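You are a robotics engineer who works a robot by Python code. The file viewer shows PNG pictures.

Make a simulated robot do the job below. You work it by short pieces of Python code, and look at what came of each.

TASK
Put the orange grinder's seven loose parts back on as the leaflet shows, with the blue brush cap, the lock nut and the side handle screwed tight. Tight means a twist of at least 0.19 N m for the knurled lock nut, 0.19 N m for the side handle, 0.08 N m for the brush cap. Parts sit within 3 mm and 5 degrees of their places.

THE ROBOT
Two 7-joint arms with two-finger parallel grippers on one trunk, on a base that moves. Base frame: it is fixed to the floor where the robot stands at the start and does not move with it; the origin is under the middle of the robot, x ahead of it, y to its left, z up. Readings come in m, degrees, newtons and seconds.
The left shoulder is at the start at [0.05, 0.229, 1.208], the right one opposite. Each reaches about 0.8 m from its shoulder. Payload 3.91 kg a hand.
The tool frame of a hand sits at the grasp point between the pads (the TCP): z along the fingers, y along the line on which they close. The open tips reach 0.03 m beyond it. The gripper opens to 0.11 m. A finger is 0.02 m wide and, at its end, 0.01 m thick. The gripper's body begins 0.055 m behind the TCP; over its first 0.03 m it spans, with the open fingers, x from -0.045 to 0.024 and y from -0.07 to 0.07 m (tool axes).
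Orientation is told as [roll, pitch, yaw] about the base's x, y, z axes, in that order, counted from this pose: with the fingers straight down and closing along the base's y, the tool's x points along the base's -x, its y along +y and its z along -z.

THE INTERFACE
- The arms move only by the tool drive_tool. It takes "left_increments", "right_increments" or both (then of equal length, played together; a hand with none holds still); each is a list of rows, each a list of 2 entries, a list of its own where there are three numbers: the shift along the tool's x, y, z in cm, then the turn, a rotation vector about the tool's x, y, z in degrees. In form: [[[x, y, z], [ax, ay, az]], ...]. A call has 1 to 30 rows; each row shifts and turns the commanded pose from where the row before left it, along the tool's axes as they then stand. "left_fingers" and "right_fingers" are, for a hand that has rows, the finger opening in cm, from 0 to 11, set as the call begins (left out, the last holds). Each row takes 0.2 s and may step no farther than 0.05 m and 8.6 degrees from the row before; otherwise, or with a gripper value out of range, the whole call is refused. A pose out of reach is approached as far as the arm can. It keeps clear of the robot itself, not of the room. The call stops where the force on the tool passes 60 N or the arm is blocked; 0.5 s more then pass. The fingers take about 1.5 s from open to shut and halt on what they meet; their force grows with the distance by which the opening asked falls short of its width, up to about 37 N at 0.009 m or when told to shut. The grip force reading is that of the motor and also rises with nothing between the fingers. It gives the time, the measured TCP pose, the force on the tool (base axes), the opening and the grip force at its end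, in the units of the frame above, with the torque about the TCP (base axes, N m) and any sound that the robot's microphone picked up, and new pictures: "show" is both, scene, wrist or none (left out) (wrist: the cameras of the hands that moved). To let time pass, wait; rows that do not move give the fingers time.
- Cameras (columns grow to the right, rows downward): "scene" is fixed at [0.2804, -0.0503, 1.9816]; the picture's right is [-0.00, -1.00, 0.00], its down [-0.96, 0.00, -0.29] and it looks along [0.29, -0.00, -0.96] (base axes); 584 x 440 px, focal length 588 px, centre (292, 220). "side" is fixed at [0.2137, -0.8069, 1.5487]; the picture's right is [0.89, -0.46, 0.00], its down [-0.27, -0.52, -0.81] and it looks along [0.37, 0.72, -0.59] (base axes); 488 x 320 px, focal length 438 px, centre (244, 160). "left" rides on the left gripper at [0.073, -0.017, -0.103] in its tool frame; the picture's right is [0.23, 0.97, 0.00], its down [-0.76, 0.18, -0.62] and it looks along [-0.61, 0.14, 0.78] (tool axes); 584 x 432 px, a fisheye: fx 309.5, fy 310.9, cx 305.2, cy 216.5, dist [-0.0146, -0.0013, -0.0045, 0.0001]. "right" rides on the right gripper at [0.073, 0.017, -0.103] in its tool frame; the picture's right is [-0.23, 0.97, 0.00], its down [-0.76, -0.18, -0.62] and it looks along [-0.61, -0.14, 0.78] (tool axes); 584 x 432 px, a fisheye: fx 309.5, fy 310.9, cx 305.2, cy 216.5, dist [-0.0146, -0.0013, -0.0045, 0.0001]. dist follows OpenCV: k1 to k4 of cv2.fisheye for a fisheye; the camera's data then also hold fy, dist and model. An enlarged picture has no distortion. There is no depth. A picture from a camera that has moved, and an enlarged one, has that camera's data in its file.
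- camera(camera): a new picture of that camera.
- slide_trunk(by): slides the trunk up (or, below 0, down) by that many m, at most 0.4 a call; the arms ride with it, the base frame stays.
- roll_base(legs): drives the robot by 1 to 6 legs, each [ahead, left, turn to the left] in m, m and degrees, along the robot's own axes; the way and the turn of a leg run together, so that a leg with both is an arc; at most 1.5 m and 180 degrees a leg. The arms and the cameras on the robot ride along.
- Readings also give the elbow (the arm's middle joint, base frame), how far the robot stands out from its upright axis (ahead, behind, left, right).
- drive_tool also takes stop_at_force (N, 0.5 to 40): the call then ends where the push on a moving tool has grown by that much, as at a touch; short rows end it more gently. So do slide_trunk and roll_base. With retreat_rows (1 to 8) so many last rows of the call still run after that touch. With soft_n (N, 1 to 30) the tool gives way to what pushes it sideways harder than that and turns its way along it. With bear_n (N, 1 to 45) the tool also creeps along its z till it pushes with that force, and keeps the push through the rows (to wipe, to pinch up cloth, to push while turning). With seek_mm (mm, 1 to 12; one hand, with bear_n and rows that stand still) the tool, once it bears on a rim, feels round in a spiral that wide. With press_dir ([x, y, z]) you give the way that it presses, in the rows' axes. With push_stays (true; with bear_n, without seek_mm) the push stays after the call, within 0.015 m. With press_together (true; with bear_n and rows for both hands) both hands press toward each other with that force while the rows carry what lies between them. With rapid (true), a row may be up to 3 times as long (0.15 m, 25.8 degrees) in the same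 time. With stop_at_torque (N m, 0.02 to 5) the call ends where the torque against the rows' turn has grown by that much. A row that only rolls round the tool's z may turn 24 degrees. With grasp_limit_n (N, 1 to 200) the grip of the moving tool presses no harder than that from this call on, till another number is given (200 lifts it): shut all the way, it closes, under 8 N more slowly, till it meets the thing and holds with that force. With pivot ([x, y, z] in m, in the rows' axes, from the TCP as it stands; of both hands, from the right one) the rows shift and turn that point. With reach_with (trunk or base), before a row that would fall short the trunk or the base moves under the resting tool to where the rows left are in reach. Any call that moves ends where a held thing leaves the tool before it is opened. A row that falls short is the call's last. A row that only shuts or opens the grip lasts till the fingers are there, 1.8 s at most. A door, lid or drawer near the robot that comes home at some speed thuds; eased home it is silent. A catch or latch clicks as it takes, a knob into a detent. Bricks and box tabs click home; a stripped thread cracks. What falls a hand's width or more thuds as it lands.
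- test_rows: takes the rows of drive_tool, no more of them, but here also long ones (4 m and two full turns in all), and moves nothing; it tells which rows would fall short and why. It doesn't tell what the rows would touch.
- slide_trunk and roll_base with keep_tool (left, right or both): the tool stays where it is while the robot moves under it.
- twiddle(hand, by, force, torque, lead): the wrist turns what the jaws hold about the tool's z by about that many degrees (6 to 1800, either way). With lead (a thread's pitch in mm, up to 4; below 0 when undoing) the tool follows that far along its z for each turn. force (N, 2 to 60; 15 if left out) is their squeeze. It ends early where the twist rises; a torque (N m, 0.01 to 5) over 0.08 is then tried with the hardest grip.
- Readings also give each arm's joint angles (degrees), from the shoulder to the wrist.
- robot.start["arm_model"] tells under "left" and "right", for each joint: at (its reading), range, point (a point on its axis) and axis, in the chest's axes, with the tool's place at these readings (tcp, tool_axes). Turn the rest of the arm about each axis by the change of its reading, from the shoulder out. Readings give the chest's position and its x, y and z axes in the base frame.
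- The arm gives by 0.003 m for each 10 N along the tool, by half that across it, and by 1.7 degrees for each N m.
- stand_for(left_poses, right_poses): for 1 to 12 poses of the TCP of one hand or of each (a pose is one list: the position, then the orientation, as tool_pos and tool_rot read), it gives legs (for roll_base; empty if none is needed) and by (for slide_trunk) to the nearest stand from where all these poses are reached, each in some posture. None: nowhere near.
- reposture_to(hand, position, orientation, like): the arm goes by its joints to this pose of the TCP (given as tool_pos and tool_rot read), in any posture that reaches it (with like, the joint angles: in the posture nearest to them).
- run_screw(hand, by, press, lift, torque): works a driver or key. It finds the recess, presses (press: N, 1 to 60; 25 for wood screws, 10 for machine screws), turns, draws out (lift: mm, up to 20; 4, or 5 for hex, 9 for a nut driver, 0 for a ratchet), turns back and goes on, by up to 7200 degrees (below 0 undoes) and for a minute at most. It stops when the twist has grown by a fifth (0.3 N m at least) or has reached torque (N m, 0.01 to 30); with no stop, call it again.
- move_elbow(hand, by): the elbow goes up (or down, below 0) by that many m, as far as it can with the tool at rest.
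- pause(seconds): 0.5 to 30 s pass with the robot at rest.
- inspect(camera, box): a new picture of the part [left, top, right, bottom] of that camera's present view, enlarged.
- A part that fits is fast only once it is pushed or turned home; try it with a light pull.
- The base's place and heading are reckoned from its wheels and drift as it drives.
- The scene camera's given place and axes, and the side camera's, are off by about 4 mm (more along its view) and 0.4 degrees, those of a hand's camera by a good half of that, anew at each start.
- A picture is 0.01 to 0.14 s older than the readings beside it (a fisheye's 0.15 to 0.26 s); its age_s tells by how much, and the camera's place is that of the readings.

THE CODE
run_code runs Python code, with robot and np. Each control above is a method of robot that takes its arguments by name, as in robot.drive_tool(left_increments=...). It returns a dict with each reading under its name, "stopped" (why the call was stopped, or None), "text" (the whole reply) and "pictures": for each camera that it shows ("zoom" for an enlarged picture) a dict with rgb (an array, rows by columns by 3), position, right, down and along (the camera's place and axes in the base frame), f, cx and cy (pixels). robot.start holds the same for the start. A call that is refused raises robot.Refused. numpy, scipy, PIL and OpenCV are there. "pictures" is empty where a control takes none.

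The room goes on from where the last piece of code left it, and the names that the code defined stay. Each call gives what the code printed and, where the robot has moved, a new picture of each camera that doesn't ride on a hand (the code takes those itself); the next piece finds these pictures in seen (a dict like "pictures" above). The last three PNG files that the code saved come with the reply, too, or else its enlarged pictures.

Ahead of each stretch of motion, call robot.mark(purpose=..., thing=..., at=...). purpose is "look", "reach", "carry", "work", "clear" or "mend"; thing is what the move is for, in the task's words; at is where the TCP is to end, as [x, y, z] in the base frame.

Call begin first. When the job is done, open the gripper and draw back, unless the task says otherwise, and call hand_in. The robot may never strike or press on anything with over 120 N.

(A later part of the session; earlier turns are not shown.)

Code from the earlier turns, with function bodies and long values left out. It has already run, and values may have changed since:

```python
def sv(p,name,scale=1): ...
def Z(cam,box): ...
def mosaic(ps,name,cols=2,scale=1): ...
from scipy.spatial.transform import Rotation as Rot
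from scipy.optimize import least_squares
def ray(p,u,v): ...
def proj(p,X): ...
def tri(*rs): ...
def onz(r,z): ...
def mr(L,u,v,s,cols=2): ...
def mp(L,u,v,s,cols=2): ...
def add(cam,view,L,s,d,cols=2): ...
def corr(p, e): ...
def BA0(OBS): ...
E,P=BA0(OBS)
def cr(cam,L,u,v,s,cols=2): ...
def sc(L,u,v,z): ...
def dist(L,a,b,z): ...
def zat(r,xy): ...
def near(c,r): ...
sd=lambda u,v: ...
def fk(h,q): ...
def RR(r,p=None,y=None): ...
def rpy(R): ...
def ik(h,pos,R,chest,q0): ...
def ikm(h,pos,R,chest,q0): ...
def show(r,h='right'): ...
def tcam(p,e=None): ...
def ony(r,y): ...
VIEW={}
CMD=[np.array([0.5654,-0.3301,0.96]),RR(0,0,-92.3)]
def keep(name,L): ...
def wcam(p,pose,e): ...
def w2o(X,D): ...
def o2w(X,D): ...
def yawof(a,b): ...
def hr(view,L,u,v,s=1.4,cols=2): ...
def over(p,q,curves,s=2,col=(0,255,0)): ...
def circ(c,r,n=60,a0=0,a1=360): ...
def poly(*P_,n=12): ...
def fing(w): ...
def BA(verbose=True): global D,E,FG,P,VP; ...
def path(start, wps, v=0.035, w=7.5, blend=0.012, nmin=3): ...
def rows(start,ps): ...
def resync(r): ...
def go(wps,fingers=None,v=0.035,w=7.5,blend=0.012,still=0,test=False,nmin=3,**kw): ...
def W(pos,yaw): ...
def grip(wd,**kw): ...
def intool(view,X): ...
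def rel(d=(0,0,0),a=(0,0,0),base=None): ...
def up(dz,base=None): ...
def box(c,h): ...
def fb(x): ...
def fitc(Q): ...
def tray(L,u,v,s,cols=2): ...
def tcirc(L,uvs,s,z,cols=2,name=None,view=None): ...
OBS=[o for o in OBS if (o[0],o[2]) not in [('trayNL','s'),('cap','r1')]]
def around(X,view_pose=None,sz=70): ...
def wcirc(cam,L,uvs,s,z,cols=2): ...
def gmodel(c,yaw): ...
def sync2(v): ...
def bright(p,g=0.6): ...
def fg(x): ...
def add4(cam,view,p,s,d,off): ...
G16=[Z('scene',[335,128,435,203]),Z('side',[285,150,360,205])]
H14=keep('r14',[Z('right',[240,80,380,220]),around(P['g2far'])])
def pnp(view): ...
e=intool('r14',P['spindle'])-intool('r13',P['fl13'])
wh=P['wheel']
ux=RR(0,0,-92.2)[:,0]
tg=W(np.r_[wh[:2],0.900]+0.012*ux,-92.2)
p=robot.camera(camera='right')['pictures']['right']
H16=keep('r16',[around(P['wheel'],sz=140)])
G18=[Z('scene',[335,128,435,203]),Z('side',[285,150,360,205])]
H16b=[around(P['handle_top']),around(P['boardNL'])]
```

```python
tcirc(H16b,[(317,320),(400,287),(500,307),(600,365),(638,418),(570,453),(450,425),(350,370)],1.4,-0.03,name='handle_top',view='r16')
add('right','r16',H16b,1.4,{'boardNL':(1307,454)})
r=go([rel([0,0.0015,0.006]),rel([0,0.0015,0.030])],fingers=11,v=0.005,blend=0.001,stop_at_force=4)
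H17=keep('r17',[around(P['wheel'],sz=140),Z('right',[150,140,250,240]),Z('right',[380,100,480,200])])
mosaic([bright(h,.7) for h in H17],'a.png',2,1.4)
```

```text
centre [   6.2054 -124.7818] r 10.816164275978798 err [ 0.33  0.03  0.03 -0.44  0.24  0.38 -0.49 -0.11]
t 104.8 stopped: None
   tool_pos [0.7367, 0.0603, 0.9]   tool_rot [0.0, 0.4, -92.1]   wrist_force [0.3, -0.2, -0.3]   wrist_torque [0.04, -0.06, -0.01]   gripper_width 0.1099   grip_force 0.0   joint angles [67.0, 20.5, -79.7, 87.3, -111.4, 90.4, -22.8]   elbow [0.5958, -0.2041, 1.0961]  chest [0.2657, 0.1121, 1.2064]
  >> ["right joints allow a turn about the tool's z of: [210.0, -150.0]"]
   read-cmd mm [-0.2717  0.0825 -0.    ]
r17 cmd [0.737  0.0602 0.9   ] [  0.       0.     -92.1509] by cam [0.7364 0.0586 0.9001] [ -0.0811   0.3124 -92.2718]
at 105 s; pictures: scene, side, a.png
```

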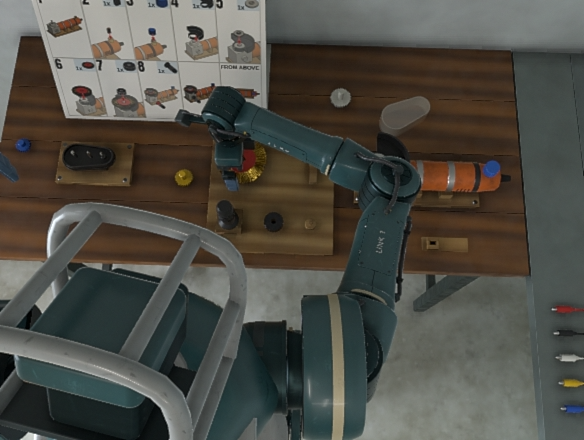

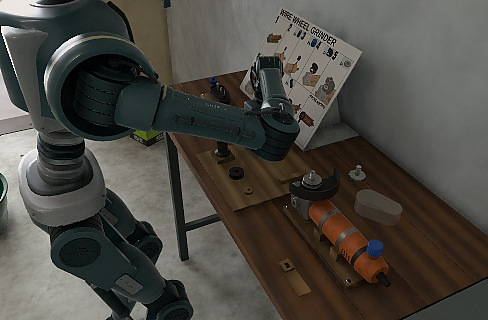

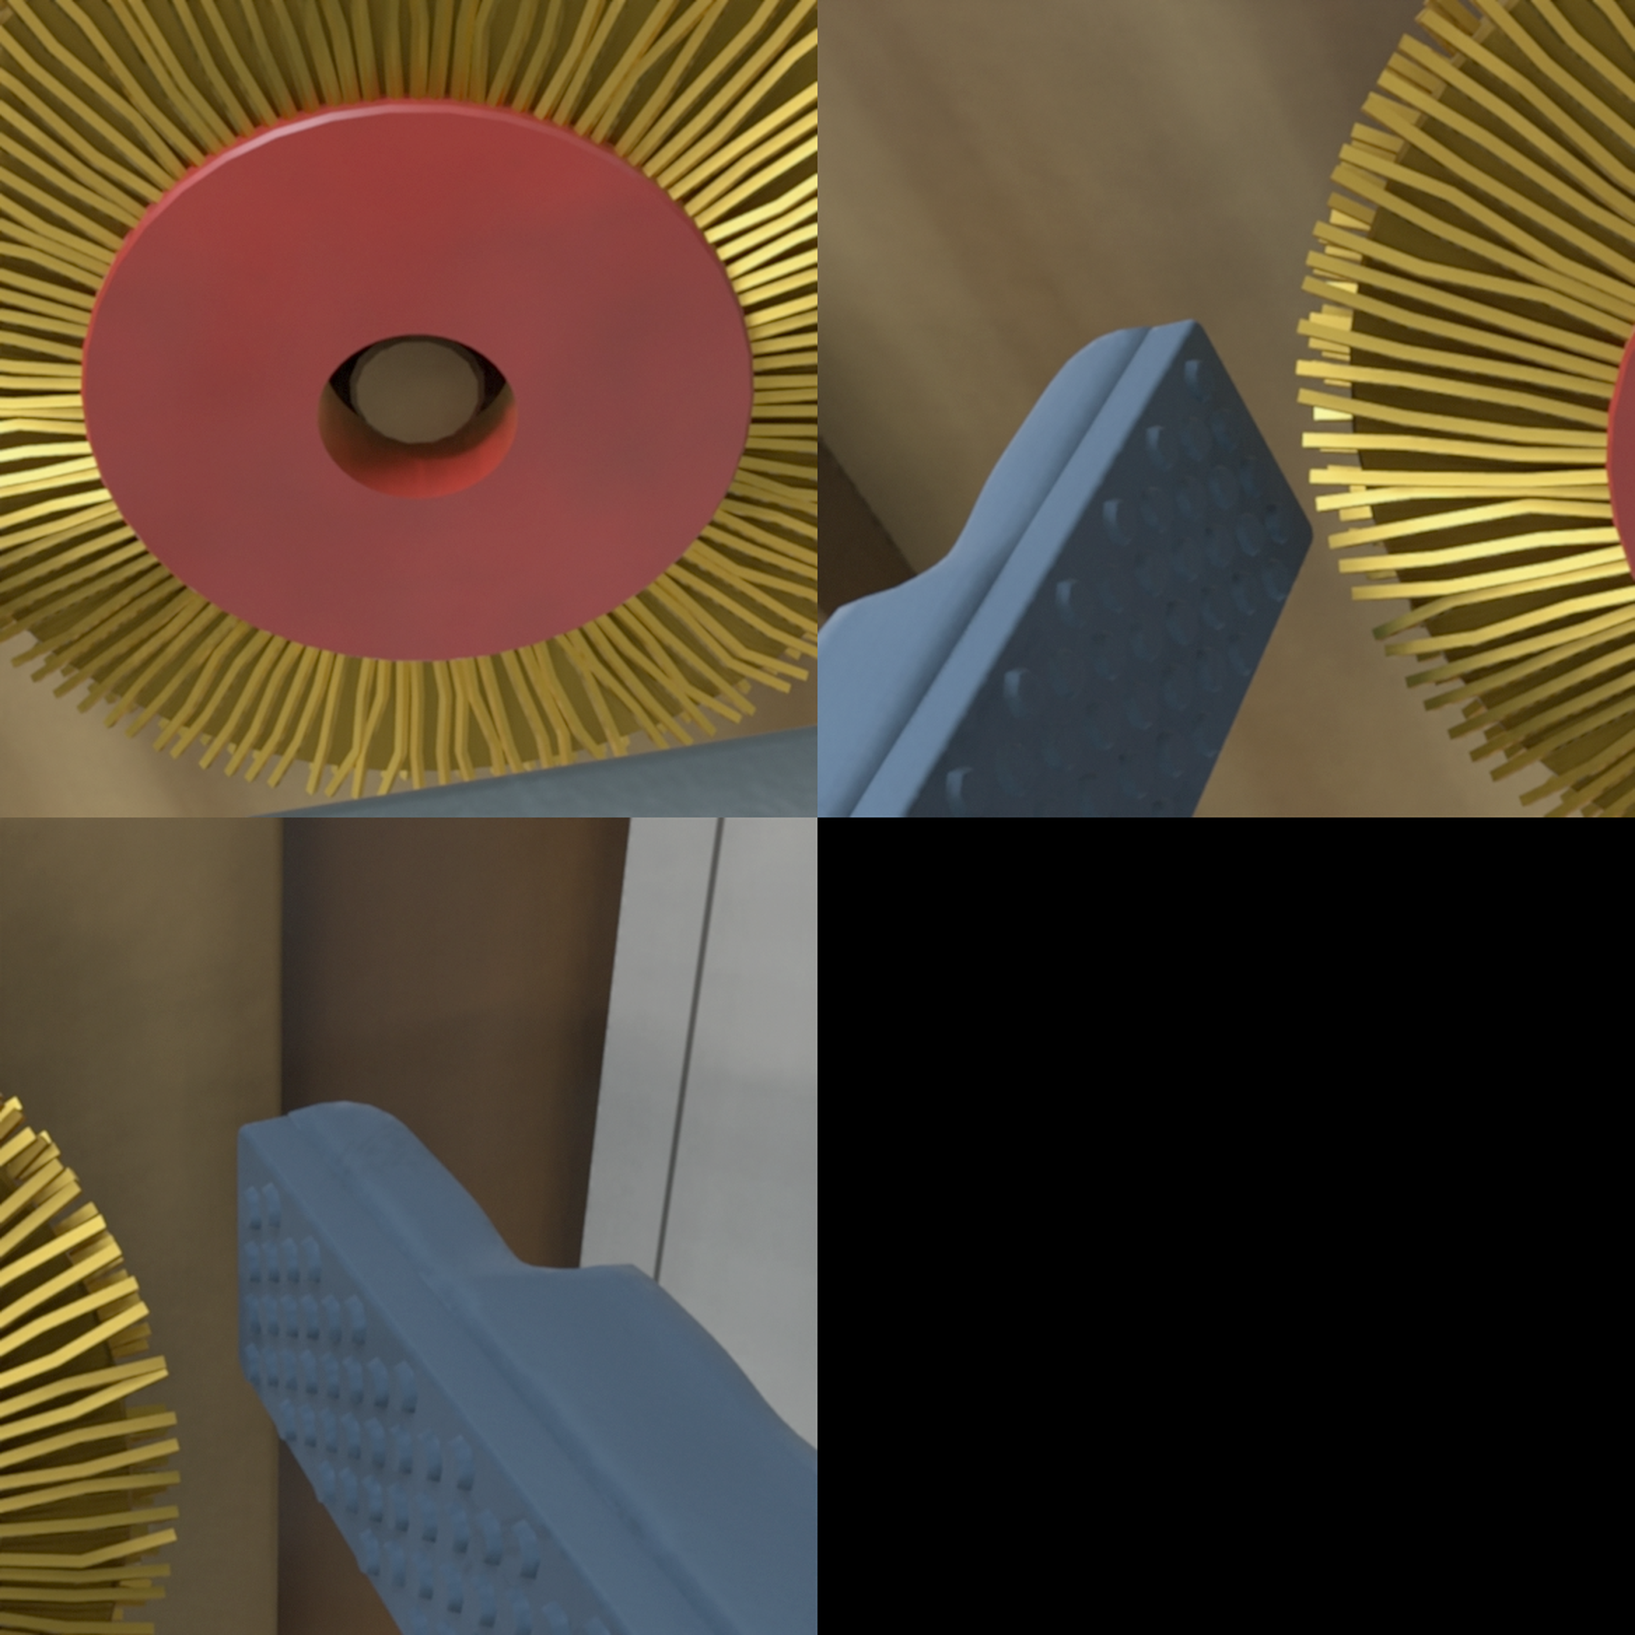

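```python
c,rr=tcirc(H17,[(417,334),(417,498),(317,417),(517,417),(347,358),(488,358),(346,474),(488,474)],1.4,0.018)
tcirc(H17,[(417,111),(417,661),(88,388),(748,388)],1.4,0.018)
r=go([rel([c[0]+0.0115,c[1],0.001])],fingers=0,grasp_limit_n=25,nmin=1,still=4)
H18=keep('r18',[around(P['wheel'],sz=140),Z('right',[150,140,250,240]),Z('right',[380,100,480,200])])
mosaic([bright(h,.7) for h in H18],'a.png',2,1.4)
```

```text
centre [-12.3714  -0.9842] r 8.702105060443664 err [ 0.03  0.01 -0.01 -0.03 -0.02  0.01  0.01  0.01]
centre [-12.4112  -0.9097] r 28.662195846801886 err [ 0.22  0.18 -0.2  -0.2 ]
t 107.0 stopped: None
   tool_pos [0.735, 0.0592, 0.9003]   tool_rot [-0.1, 0.2, -92.2]   wrist_force [1.7, -0.5, 2.7]   wrist_torque [0.0, -0.01, 0.03]   gripper_width 0.0982   grip_force 20.8   joint angles [67.1, 20.6, -79.8, 87.7, -111.5, 90.7, -22.5]   elbow [0.5958, -0.2041, 1.0961]  chest [0.2656, 0.1121, 1.2064]
  >> ["right joints allow a turn about the tool's z of: [210.0, -150.0]"]
   read-cmd mm [-0.9554 -0.1837  1.3   ]
r18 cmd [0.736  0.0594 0.899 ] [  0.       0.     -92.1509] by cam [0.736  0.0592 0.9004] [  0.0927   0.0299 -92.1788]
at 107 s; pictures: scene, side, a.png
```

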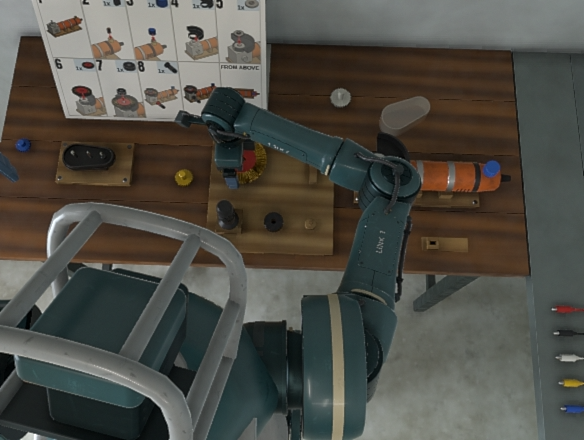

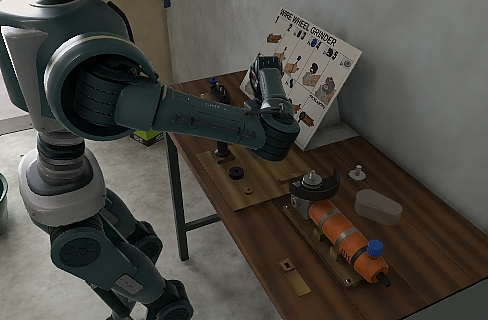

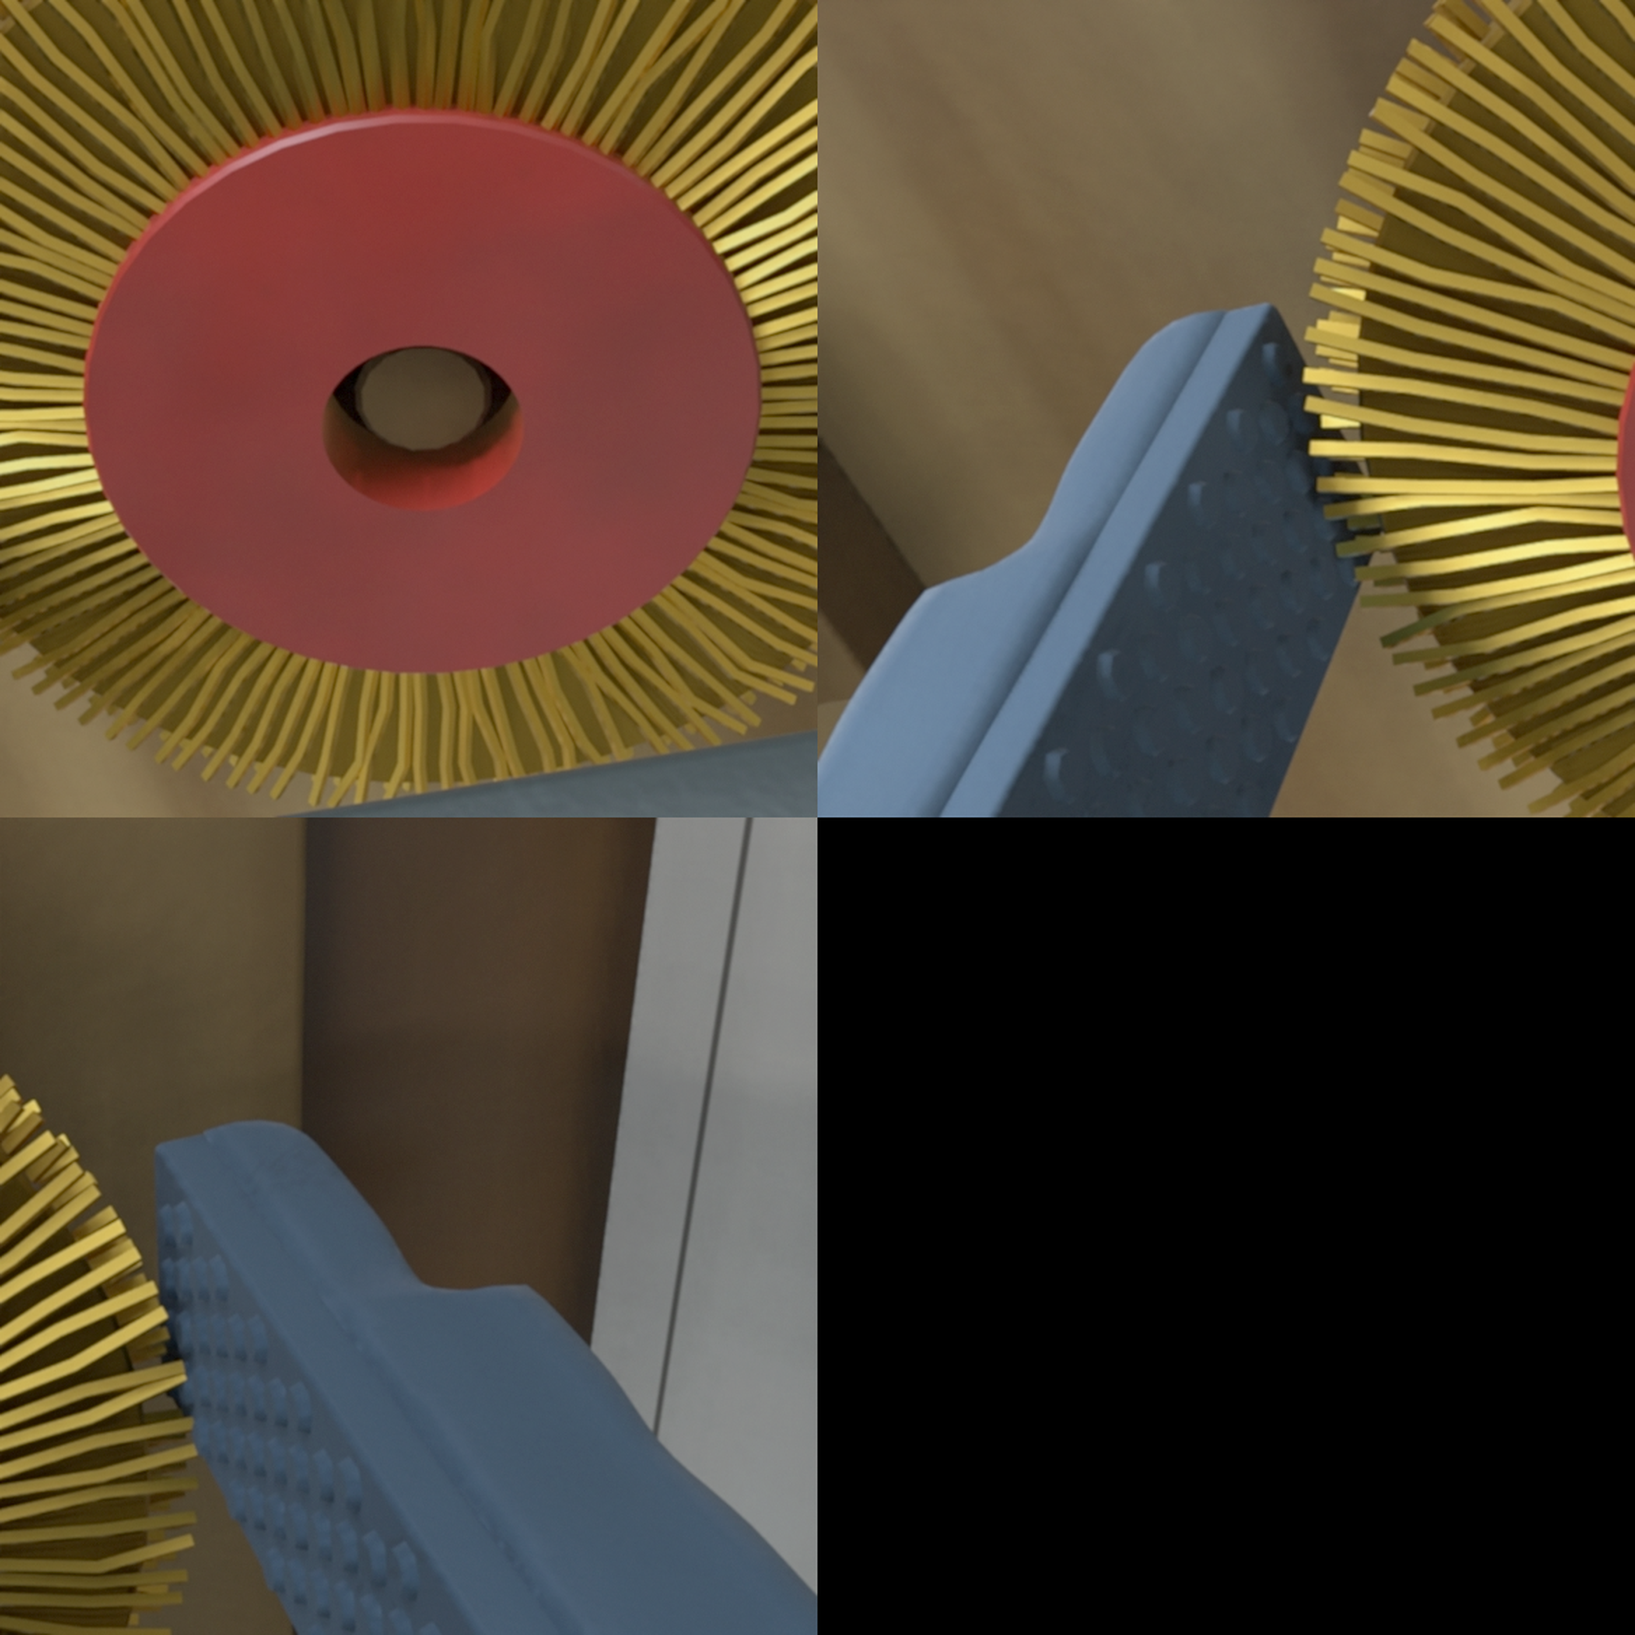

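```python
sp=P['spindle'];tgw=W(np.r_[sp[:2],1.008]+0.012*ux,-92.2)
robot.mark(purpose='carry',thing='wire wheel',at=list(up(-0.03,tgw)[0]))
bx=[245,125,385,265]
b0=Z('right',bx)
r=go([up(0.02)],v=0.012)
b1=Z('right',bx)
mosaic([bright(h,.7) for h in (b0,b1)],'a.png',2,1.4)
```

```text
t 108.1 stopped: None
   tool_pos [0.7351, 0.0595, 0.9209]   tool_rot [0.0, 0.3, -92.2]   wrist_force [0.4, 0.0, -1.8]   wrist_torque [0.02, -0.02, 0.03]   gripper_width 0.0982   grip_force 21.6   joint angles [68.7, 20.9, -78.8, 89.1, -109.9, 92.6, -21.8]   elbow [0.5967, -0.2076, 1.1028]  chest [0.2658, 0.1121, 1.2064]
  >> ["right joints allow a turn about the tool's z of: [210.0, -150.0]"]
   read-cmd mm [-0.8554  0.1163  1.9   ]
at 108 s; pictures: scene, side, a.png
```

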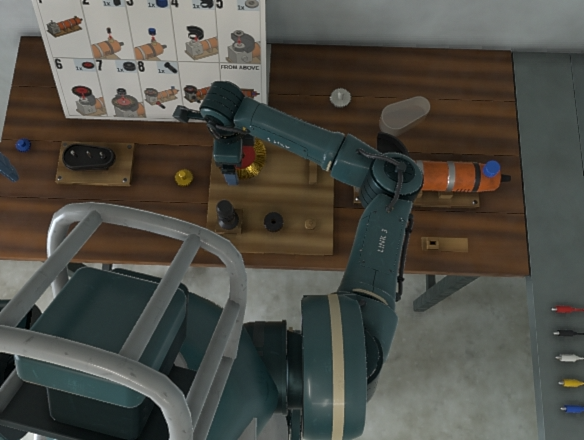

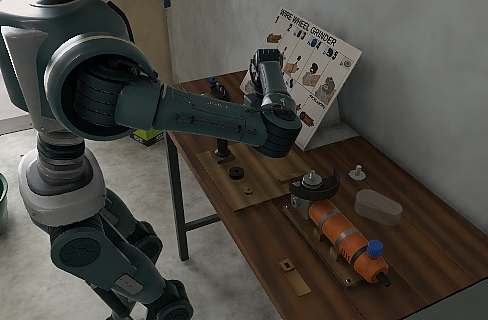

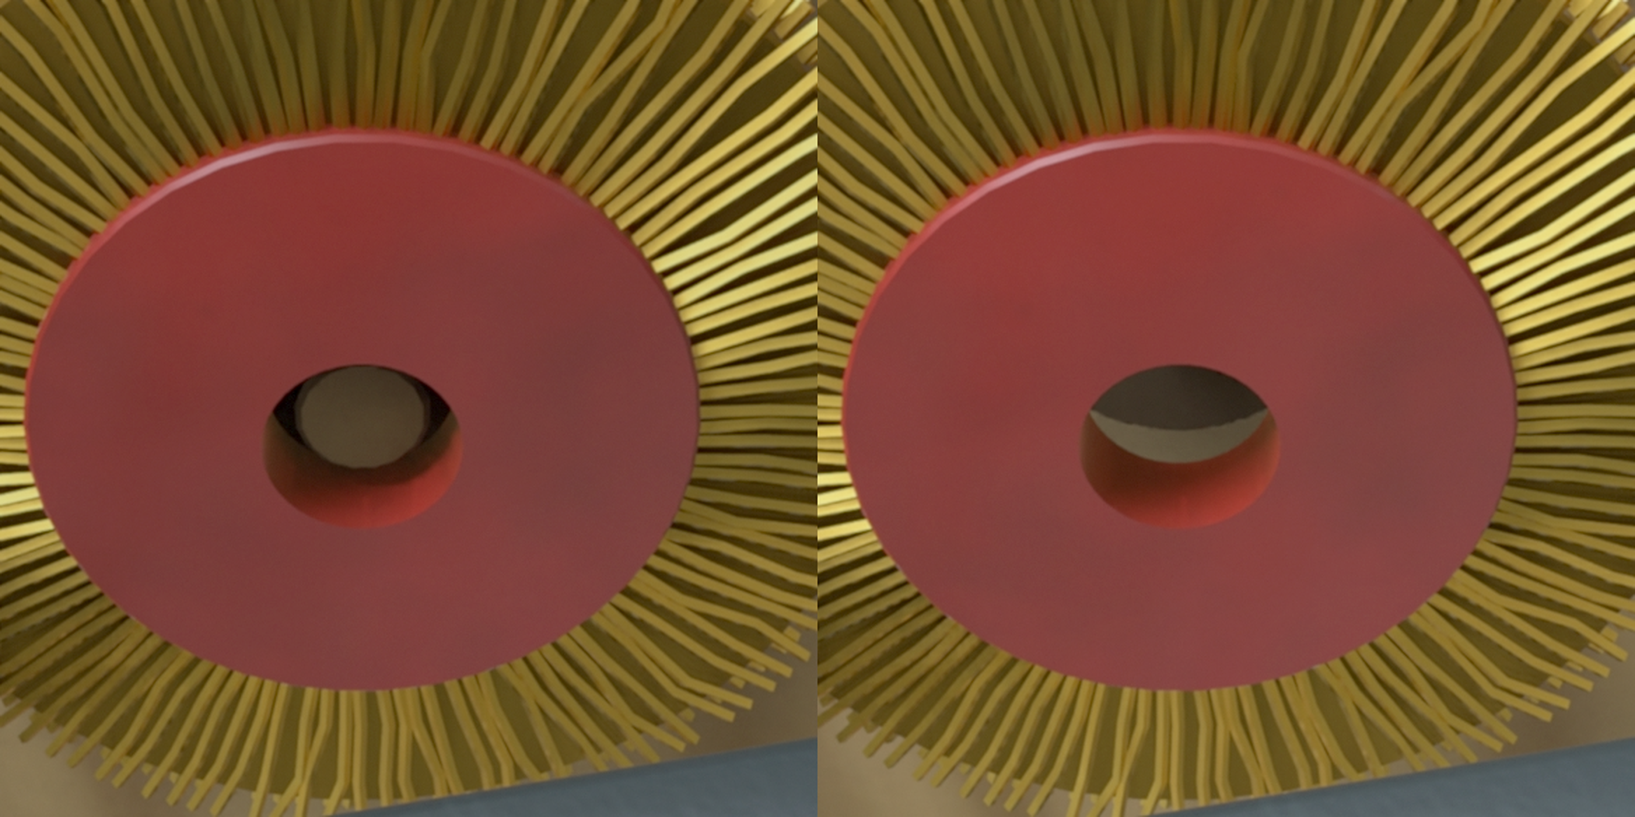

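```python
c,rr=tcirc([b1],[(363,365),(363,529),(263,447),(463,447)],1.4,0.0175,cols=1)
tgw=W(np.r_[sp[:2],0.996]-c[0]*ux,-92.2)
r=go([(np.r_[CMD[0][:2]+[0,-0.005],0.97],CMD[1]),(np.r_[CMD[0][:2]+[-0.01,-0.07],1.025],CMD[1]),up(0.03,tgw),tgw],v=0.026,blend=0.009)
p=robot.camera(camera='right')['pictures']['right']
H19=keep('r19',[Z('right',bx),around(P['g2far'])])
G19=[Z('scene',[335,128,435,203]),Z('side',[280,150,355,205])]
mosaic([bright(h,.7) for h in H19+G19],'a.png',2,1.4);sv(bright(p,.7),'b.png',1.5)
```

```text
centre [-12.9817   0.0027] r 8.736798274836348 err [ 0.04  0.03 -0.03 -0.03]
t 111.7 stopped: None
   tool_pos [0.6953, -0.1999, 0.9956]   tool_rot [-0.1, 0.3, -92.2]   wrist_force [0.4, -0.1, -1.4]   wrist_torque [0.0, -0.05, 0.03]   gripper_width 0.0982   grip_force 21.9   joint angles [71.8, 65.1, -71.6, 109.0, -96.5, 94.0, -45.1]   elbow [0.4603, -0.386, 1.1639]  chest [0.2657, 0.112, 1.207]
  >> ["right joints allow a turn about the tool's z of: [210.0, -120.0]"]
   read-cmd mm [-0.3499 -0.2649 -0.4   ]
r19 cmd [ 0.6956 -0.1996  0.996 ] [  0.       0.     -92.1509] by cam [ 0.6947 -0.2017  0.9966] [ -0.0941   0.1554 -92.1913]
at 112 s; pictures: scene, side, a.png, b.png
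```

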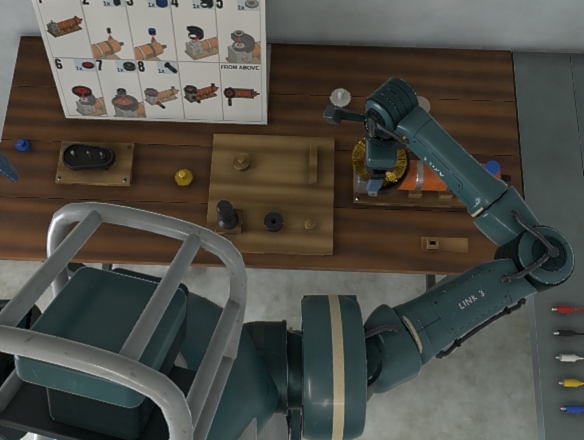

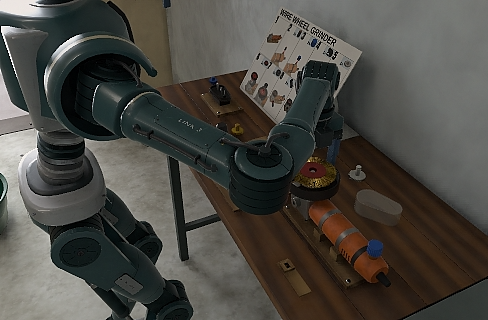

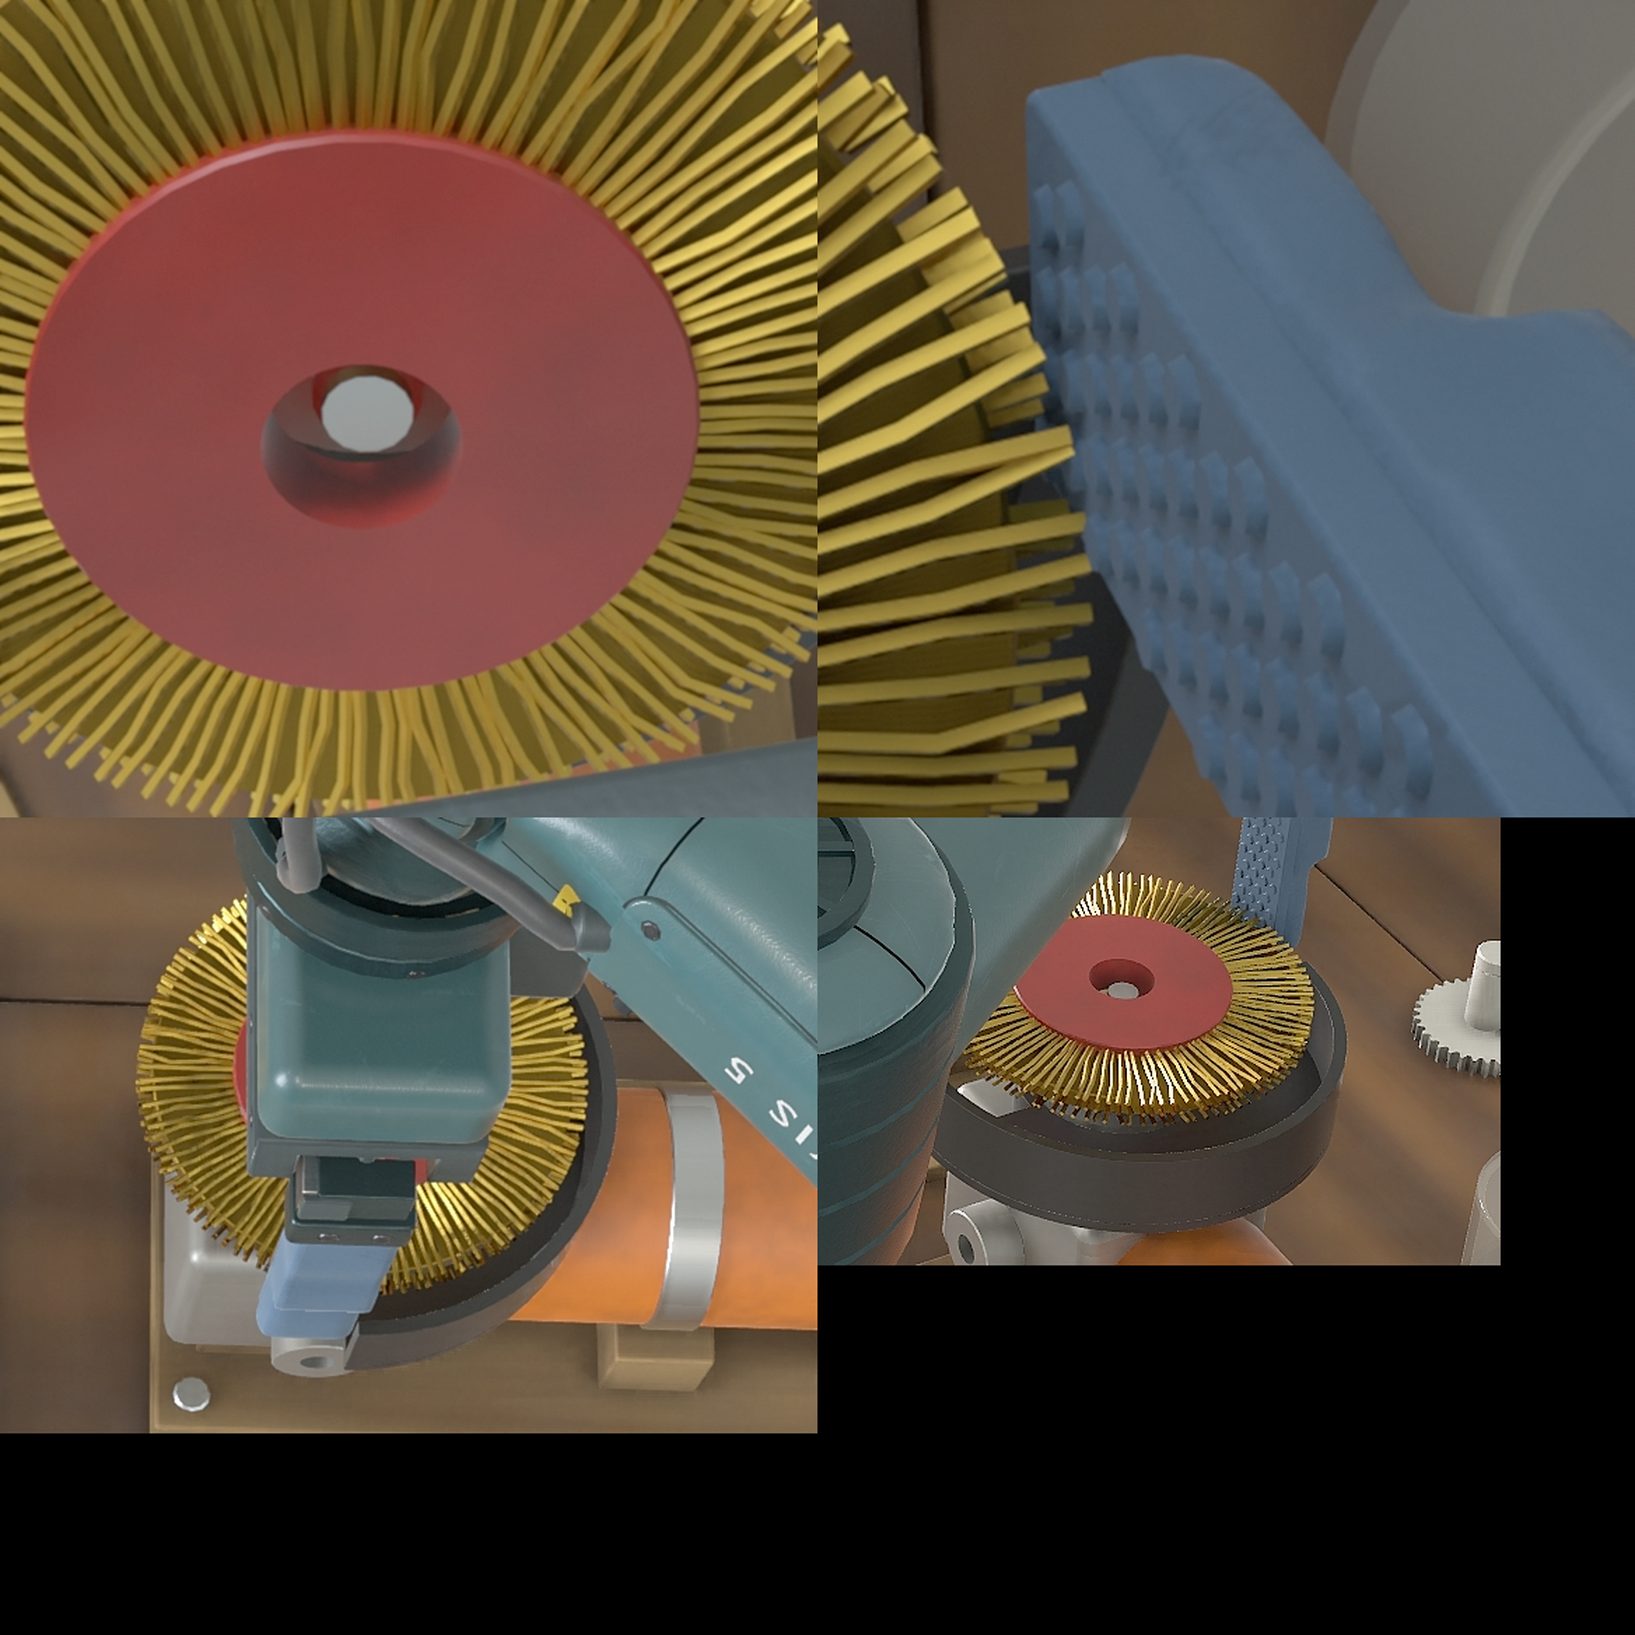

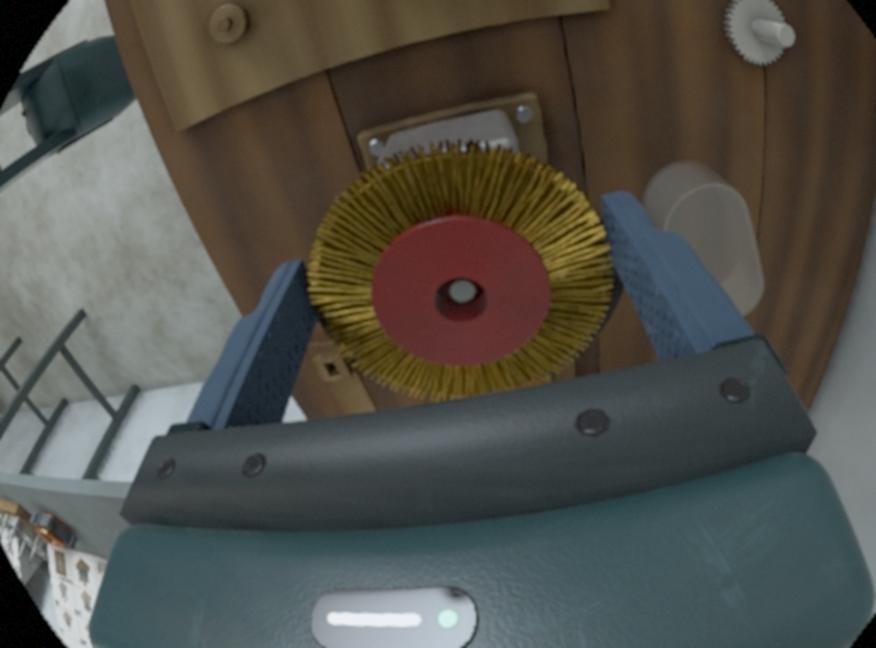

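```python
add('right','r19',H19,1.4,{'spindle':(368,414)});pnp('r19')
wc,er=tri(hr('r19',H19,362,449.5),cr('side',G19[1:],1122-817.6,977-817.6,1.4,1));print(wc,er,P['spindle'],intool('r19',wc))
e=intool('r19',P['spindle'])-intool('r19',wc);print(e)
assert np.hypot(*e[:2])<0.002
r=go([rel([e[0],e[1],0.003]),rel([e[0],e[1],0.022])],v=0.003,blend=0.0005,stop_at_force=5)
H20=keep('r20',[Z('right',bx)]);sync2('r20')
G20=[Z('scene',[335,128,435,203]),Z('side',[280,150,355,205])]
mosaic([bright(h,.7) for h in H20+[Z('right',[380,120,460,200])]+G20],'a.png',2,1.4)
```

```text
r19 [ 0.6935 -0.2014  0.9957] [ -0.0967   0.2324 -92.2444] max res 1.6
[ 0.693  -0.2137  0.9788] [np.float64(0.07), np.float64(0.07)] [ 0.6936 -0.2138  0.9734] [-0.0124 -0.      0.0168]
[-0.0002  0.0006  0.0055]
t 114.0 stopped: stopped in row 9 (right hand): the force on the tool changed by as much as was asked; the commanded pose now lies on the row's line, as far along as the tool got
   tool_pos [0.6963, -0.1992, 0.9813]   tool_rot [-0.1, 0.2, -92.2]   wrist_force [-0.7, 0.4, 0.7]   wrist_torque [0.04, 0.03, 0.03]   gripper_width 0.0982   grip_force 20.8   joint angles [70.0, 64.9, -72.3, 108.6, -98.0, 92.0, -45.2]   elbow [0.4615, -0.3876, 1.1628]  chest [0.2656, 0.1122, 1.207]
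  >> ["right joints allow a turn about the tool's z of: [220.0, -120.0]", "stopped in row 9 (right hand): the force on the tool changed by as much as was asked; the commanded pose now lies on the row's line, as far along as the tool got"]
   read-cmd mm [0.0334 0.6248 7.3   ]
r20 cmd [ 0.6963 -0.1992  0.9813] [ -0.1   0.2 -92.2] by cam [ 0.696  -0.1999  0.9802] [  0.0851   0.1694 -92.0769]
at 114 s; pictures: scene, side, a.png
```

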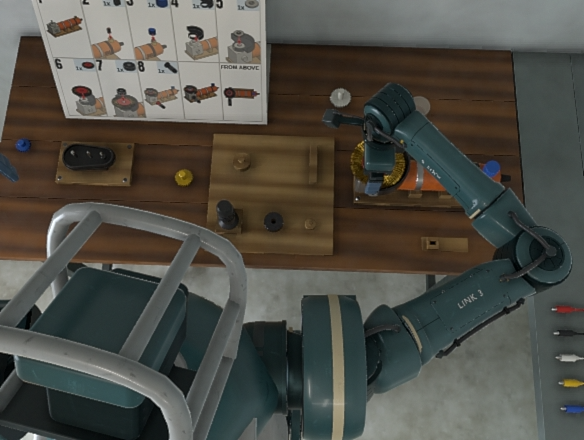

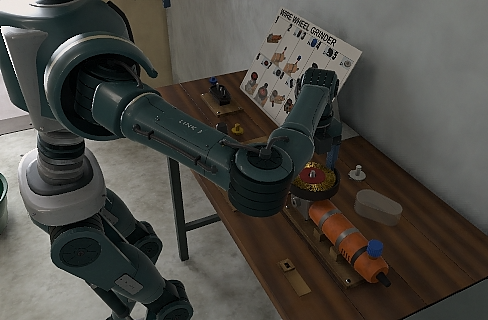

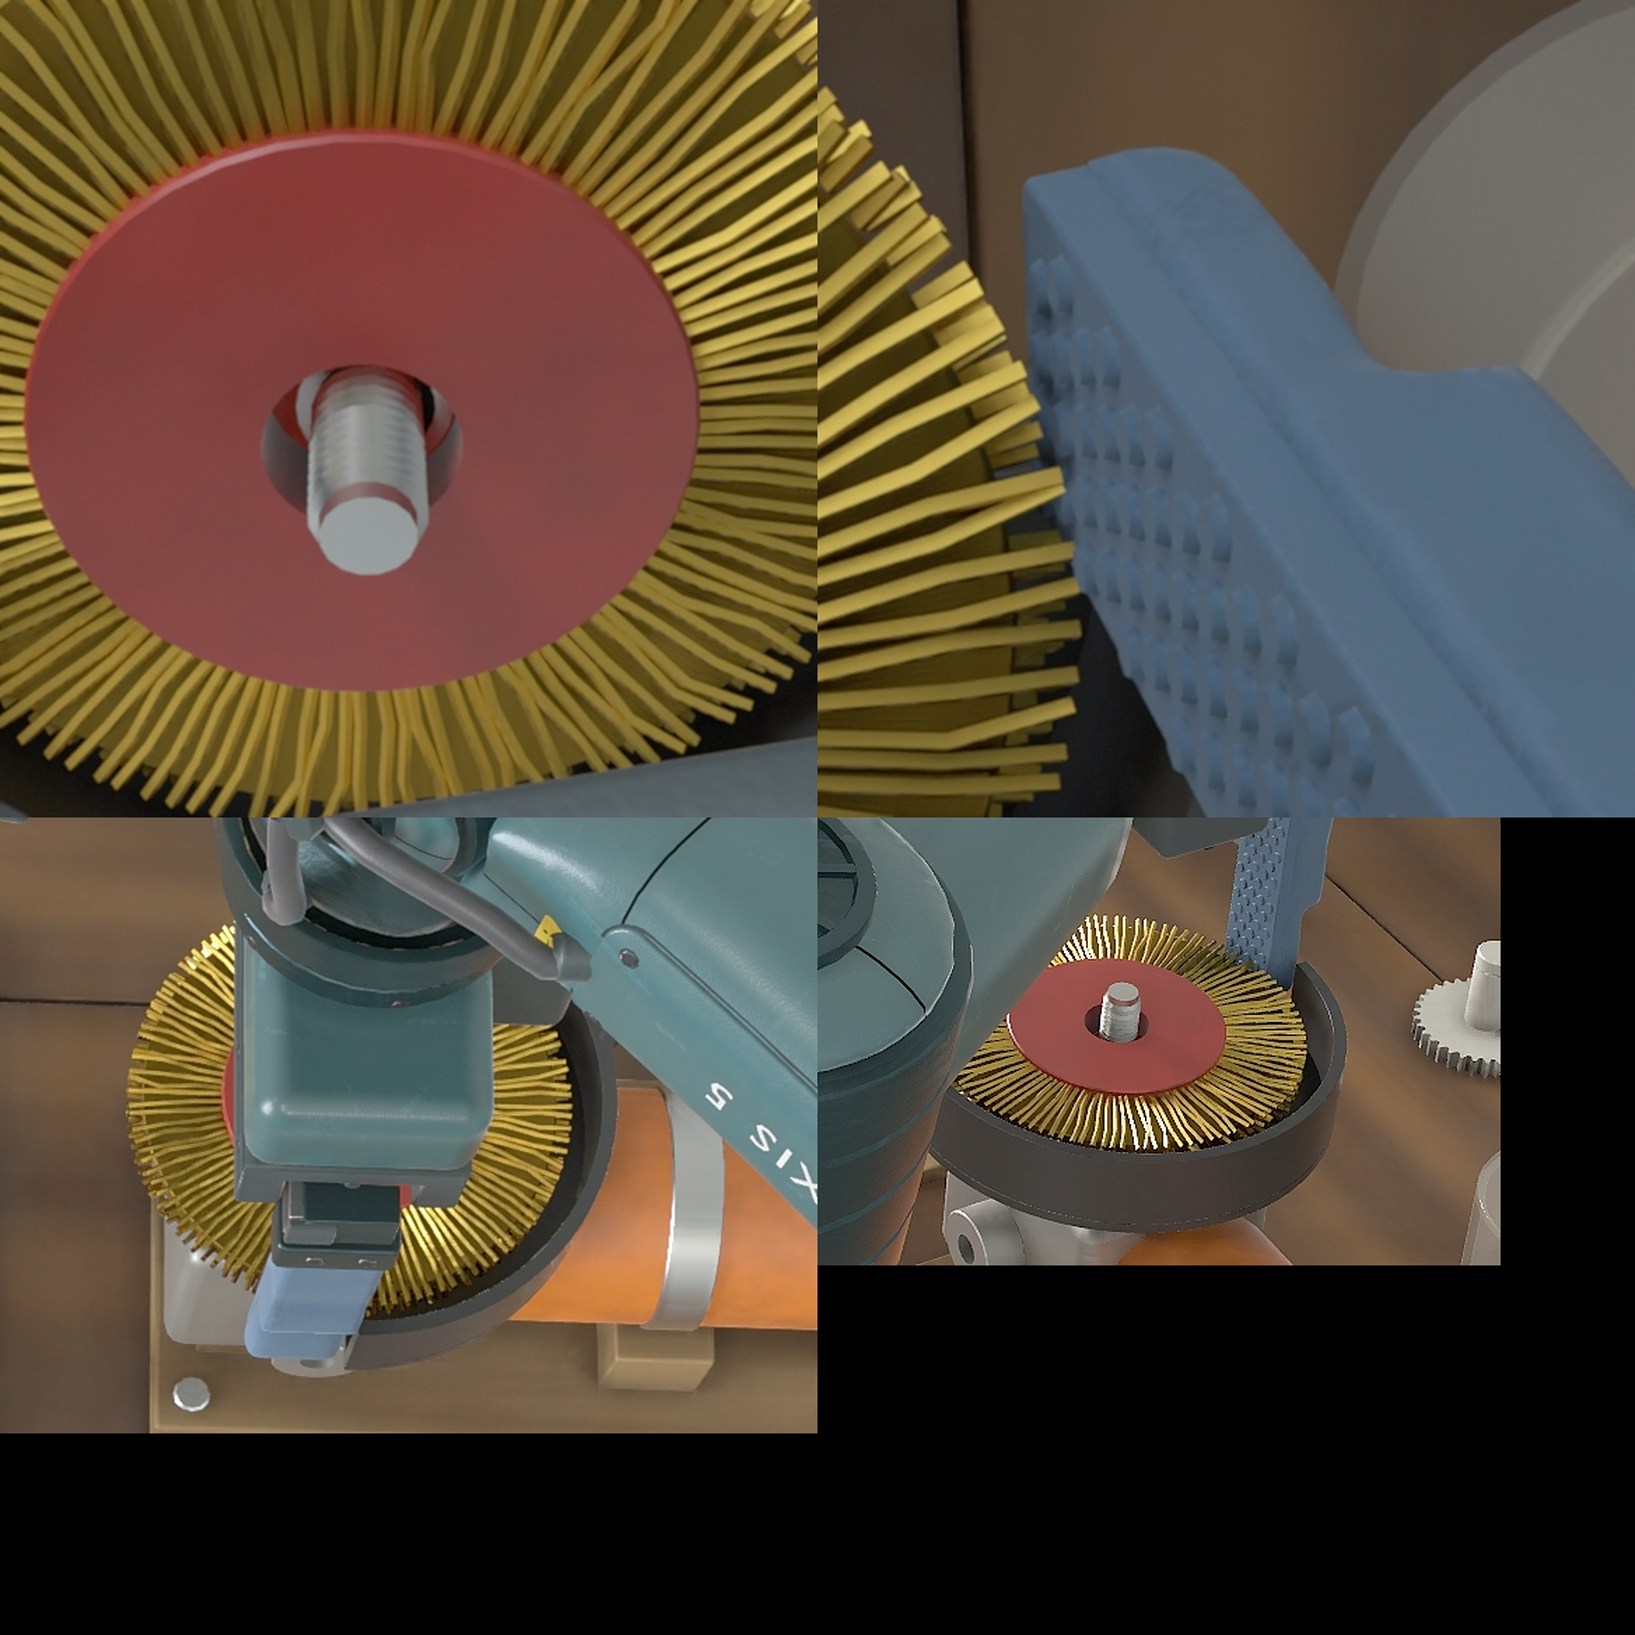

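```python
add('right','r20',H20,1.4,{'spindle':(369,536)},cols=1);pnp('r20')
wc,er=tri(hr('r20',H20,362,449.5,cols=1),cr('side',G20[1:],1117-817.6,1022-817.6,1.4,1));print(wc,er,P['spindle'],intool('r20',wc),intool('r20',P['spindle']))
h=Z('right',[284,174,334,224])
wt=intool('r20',wc);st_=intool('r20',P['spindle'])
zb=intool('r20',[sp[0],sp[1],0.9554])[2];print(zb)
mosaic([bright(h,.7)['rgb']],'a.png',1,2)
print('flange boss by side cam',onz(cr('side',G18[1:],1078.5-817.6,1047-817.6,1.4,1),0.9554))
fl,_=wcirc('side',G18[1:],[(u-817.6,v-817.6) for u,v in[(1002,1052),(1152,1055),(1077,1100),(1025,1020),(1130,1021),(1025,1087),(1130,1087)]],1.4,0.9519,1)
print(intool('r20',fl))
```

```text
r20 [ 0.694  -0.1999  0.9801] [ -0.0085   0.188  -92.1896] max res 1.3
[ 0.6936 -0.2127  0.9628] [np.float64(0.17), np.float64(0.17)] [ 0.6936 -0.2138  0.9734] [-0.0129  0.0001  0.0173] [-0.014   0.0002  0.0067]
0.02469809901534896
flange boss by side cam [ 0.6941 -0.2145  0.9554]
centre [ 0.6951 -0.2129] r 20.06564014351015 err [ 0.01 -0.06 -0.07 -1.24  1.19  1.2  -1.18]
[-0.0131  0.0016  0.0282]
at 114 s; pictures: a.png
```

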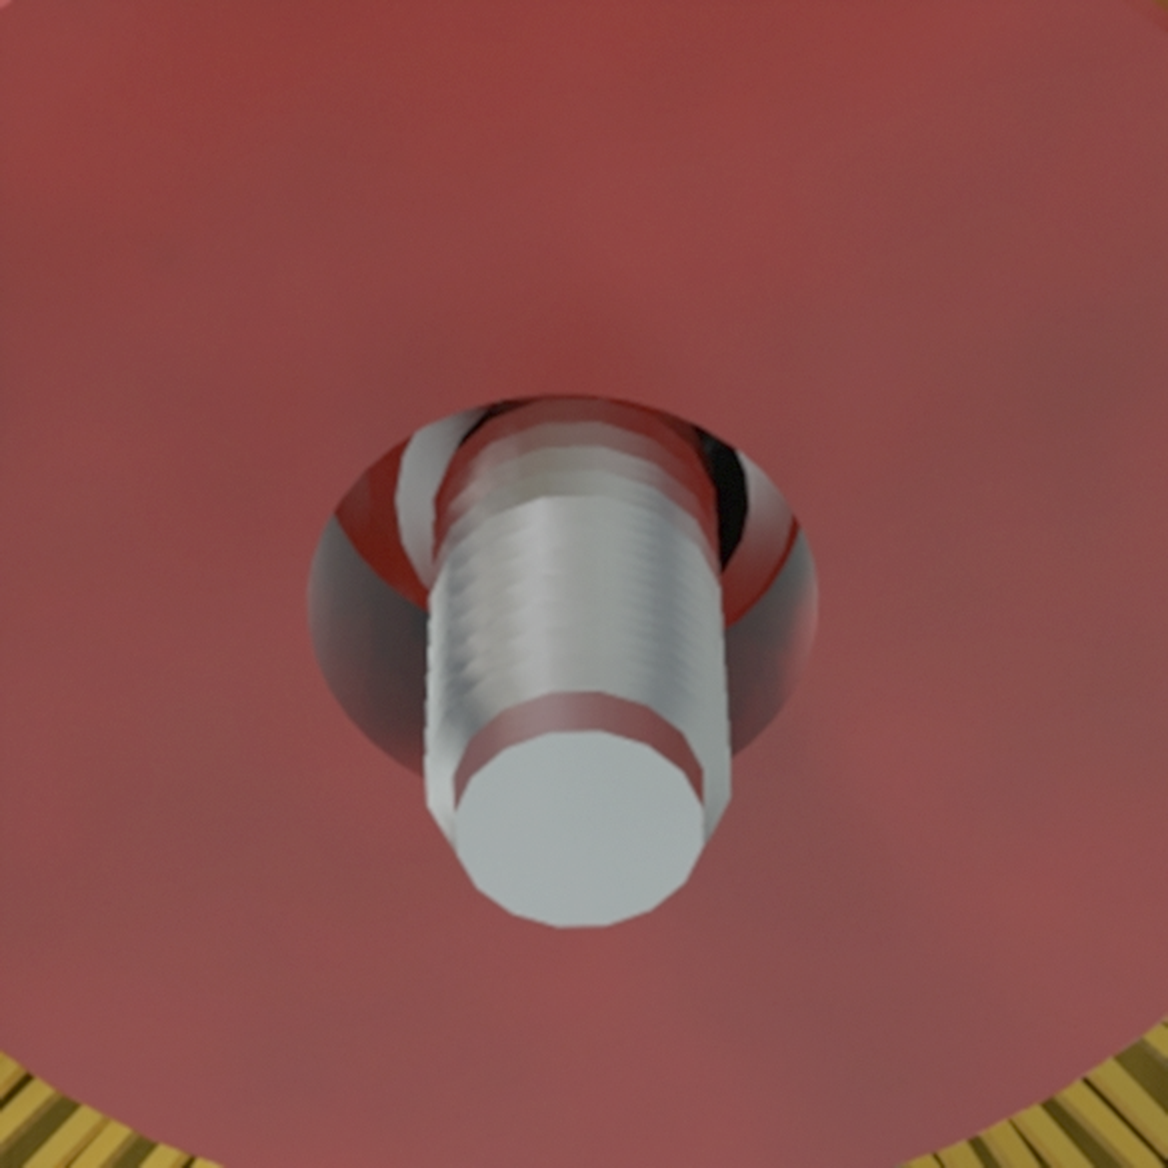

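```python
cb,_=tcirc([h],[(413,437),(396,500),(404,545),(430,592),(728,597),(765,565),(790,520)],2,0.0247,cols=1)
cb2,_=tcirc([h],[(492,406),(460,440),(737,450),(748,505),(723,572)],2,0.0247,cols=1)
cw,_=tcirc([h],[(565,393),(307,600),(818,600),(410,438),(735,447),(420,776),(733,755)],2,0.0173,cols=1)
e=(cb+cb2)/2-cw;print(e)
assert np.hypot(*e)<0.003
r=go([rel([e[0],e[1],-0.0002]),rel([e[0],e[1],0.008])],v=0.0015,blend=0.0001,stop_at_force=5)
H21=keep('r21',[Z('right',[284,174,334,224])]);sync2('r21')
G21=[Z('side',[280,150,355,205])]
mosaic([bright(h,.7) for h in H21+G21],'a.png',2,1.4)
```

```text
centre [-13.4155   0.8962] r 6.956362113416378 err [-0.14 -0.    0.05  0.15 -0.32  0.    0.25]
centre [-13.7187   0.9562] r 5.51737727807285 err [ 0.01 -0.01  0.01 -0.03  0.02]
centre [-12.7683  -0.0494] r 8.751092658418463 err [ 0.04  0.01 -0.   -0.06  0.02  0.03 -0.03]
[-0.0008  0.001 ]
t 115.5 stopped: stopped in row 5 (right hand): the force on the tool changed by as much as was asked; the commanded pose now lies on the row's line, as far along as the tool got
   tool_pos [0.6952, -0.2, 0.9806]   tool_rot [-0.1, 0.2, -92.2]   wrist_force [0.4, -0.6, 0.6]   wrist_torque [0.01, 0.02, 0.0]   gripper_width 0.0982   grip_force 21.2   joint angles [70.0, 64.8, -72.2, 108.4, -98.0, 92.1, -45.4]   elbow [0.4615, -0.3876, 1.1628]  chest [0.2656, 0.1122, 1.207]
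  >> ["right joints allow a turn about the tool's z of: [220.0, -120.0]", "stopped in row 5 (right hand): the force on the tool changed by as much as was asked; the commanded pose now lies on the row's line, as far along as the tool got"]
   read-cmd mm [-1.9069  0.3777  7.875 ]
r21 cmd [ 0.6952 -0.2     0.9806] [ -0.1   0.2 -92.2] by cam [ 0.6964 -0.2013  0.9808] [ -0.0335   0.1098 -92.1632]
at 115 s; pictures: scene, side, a.png
```

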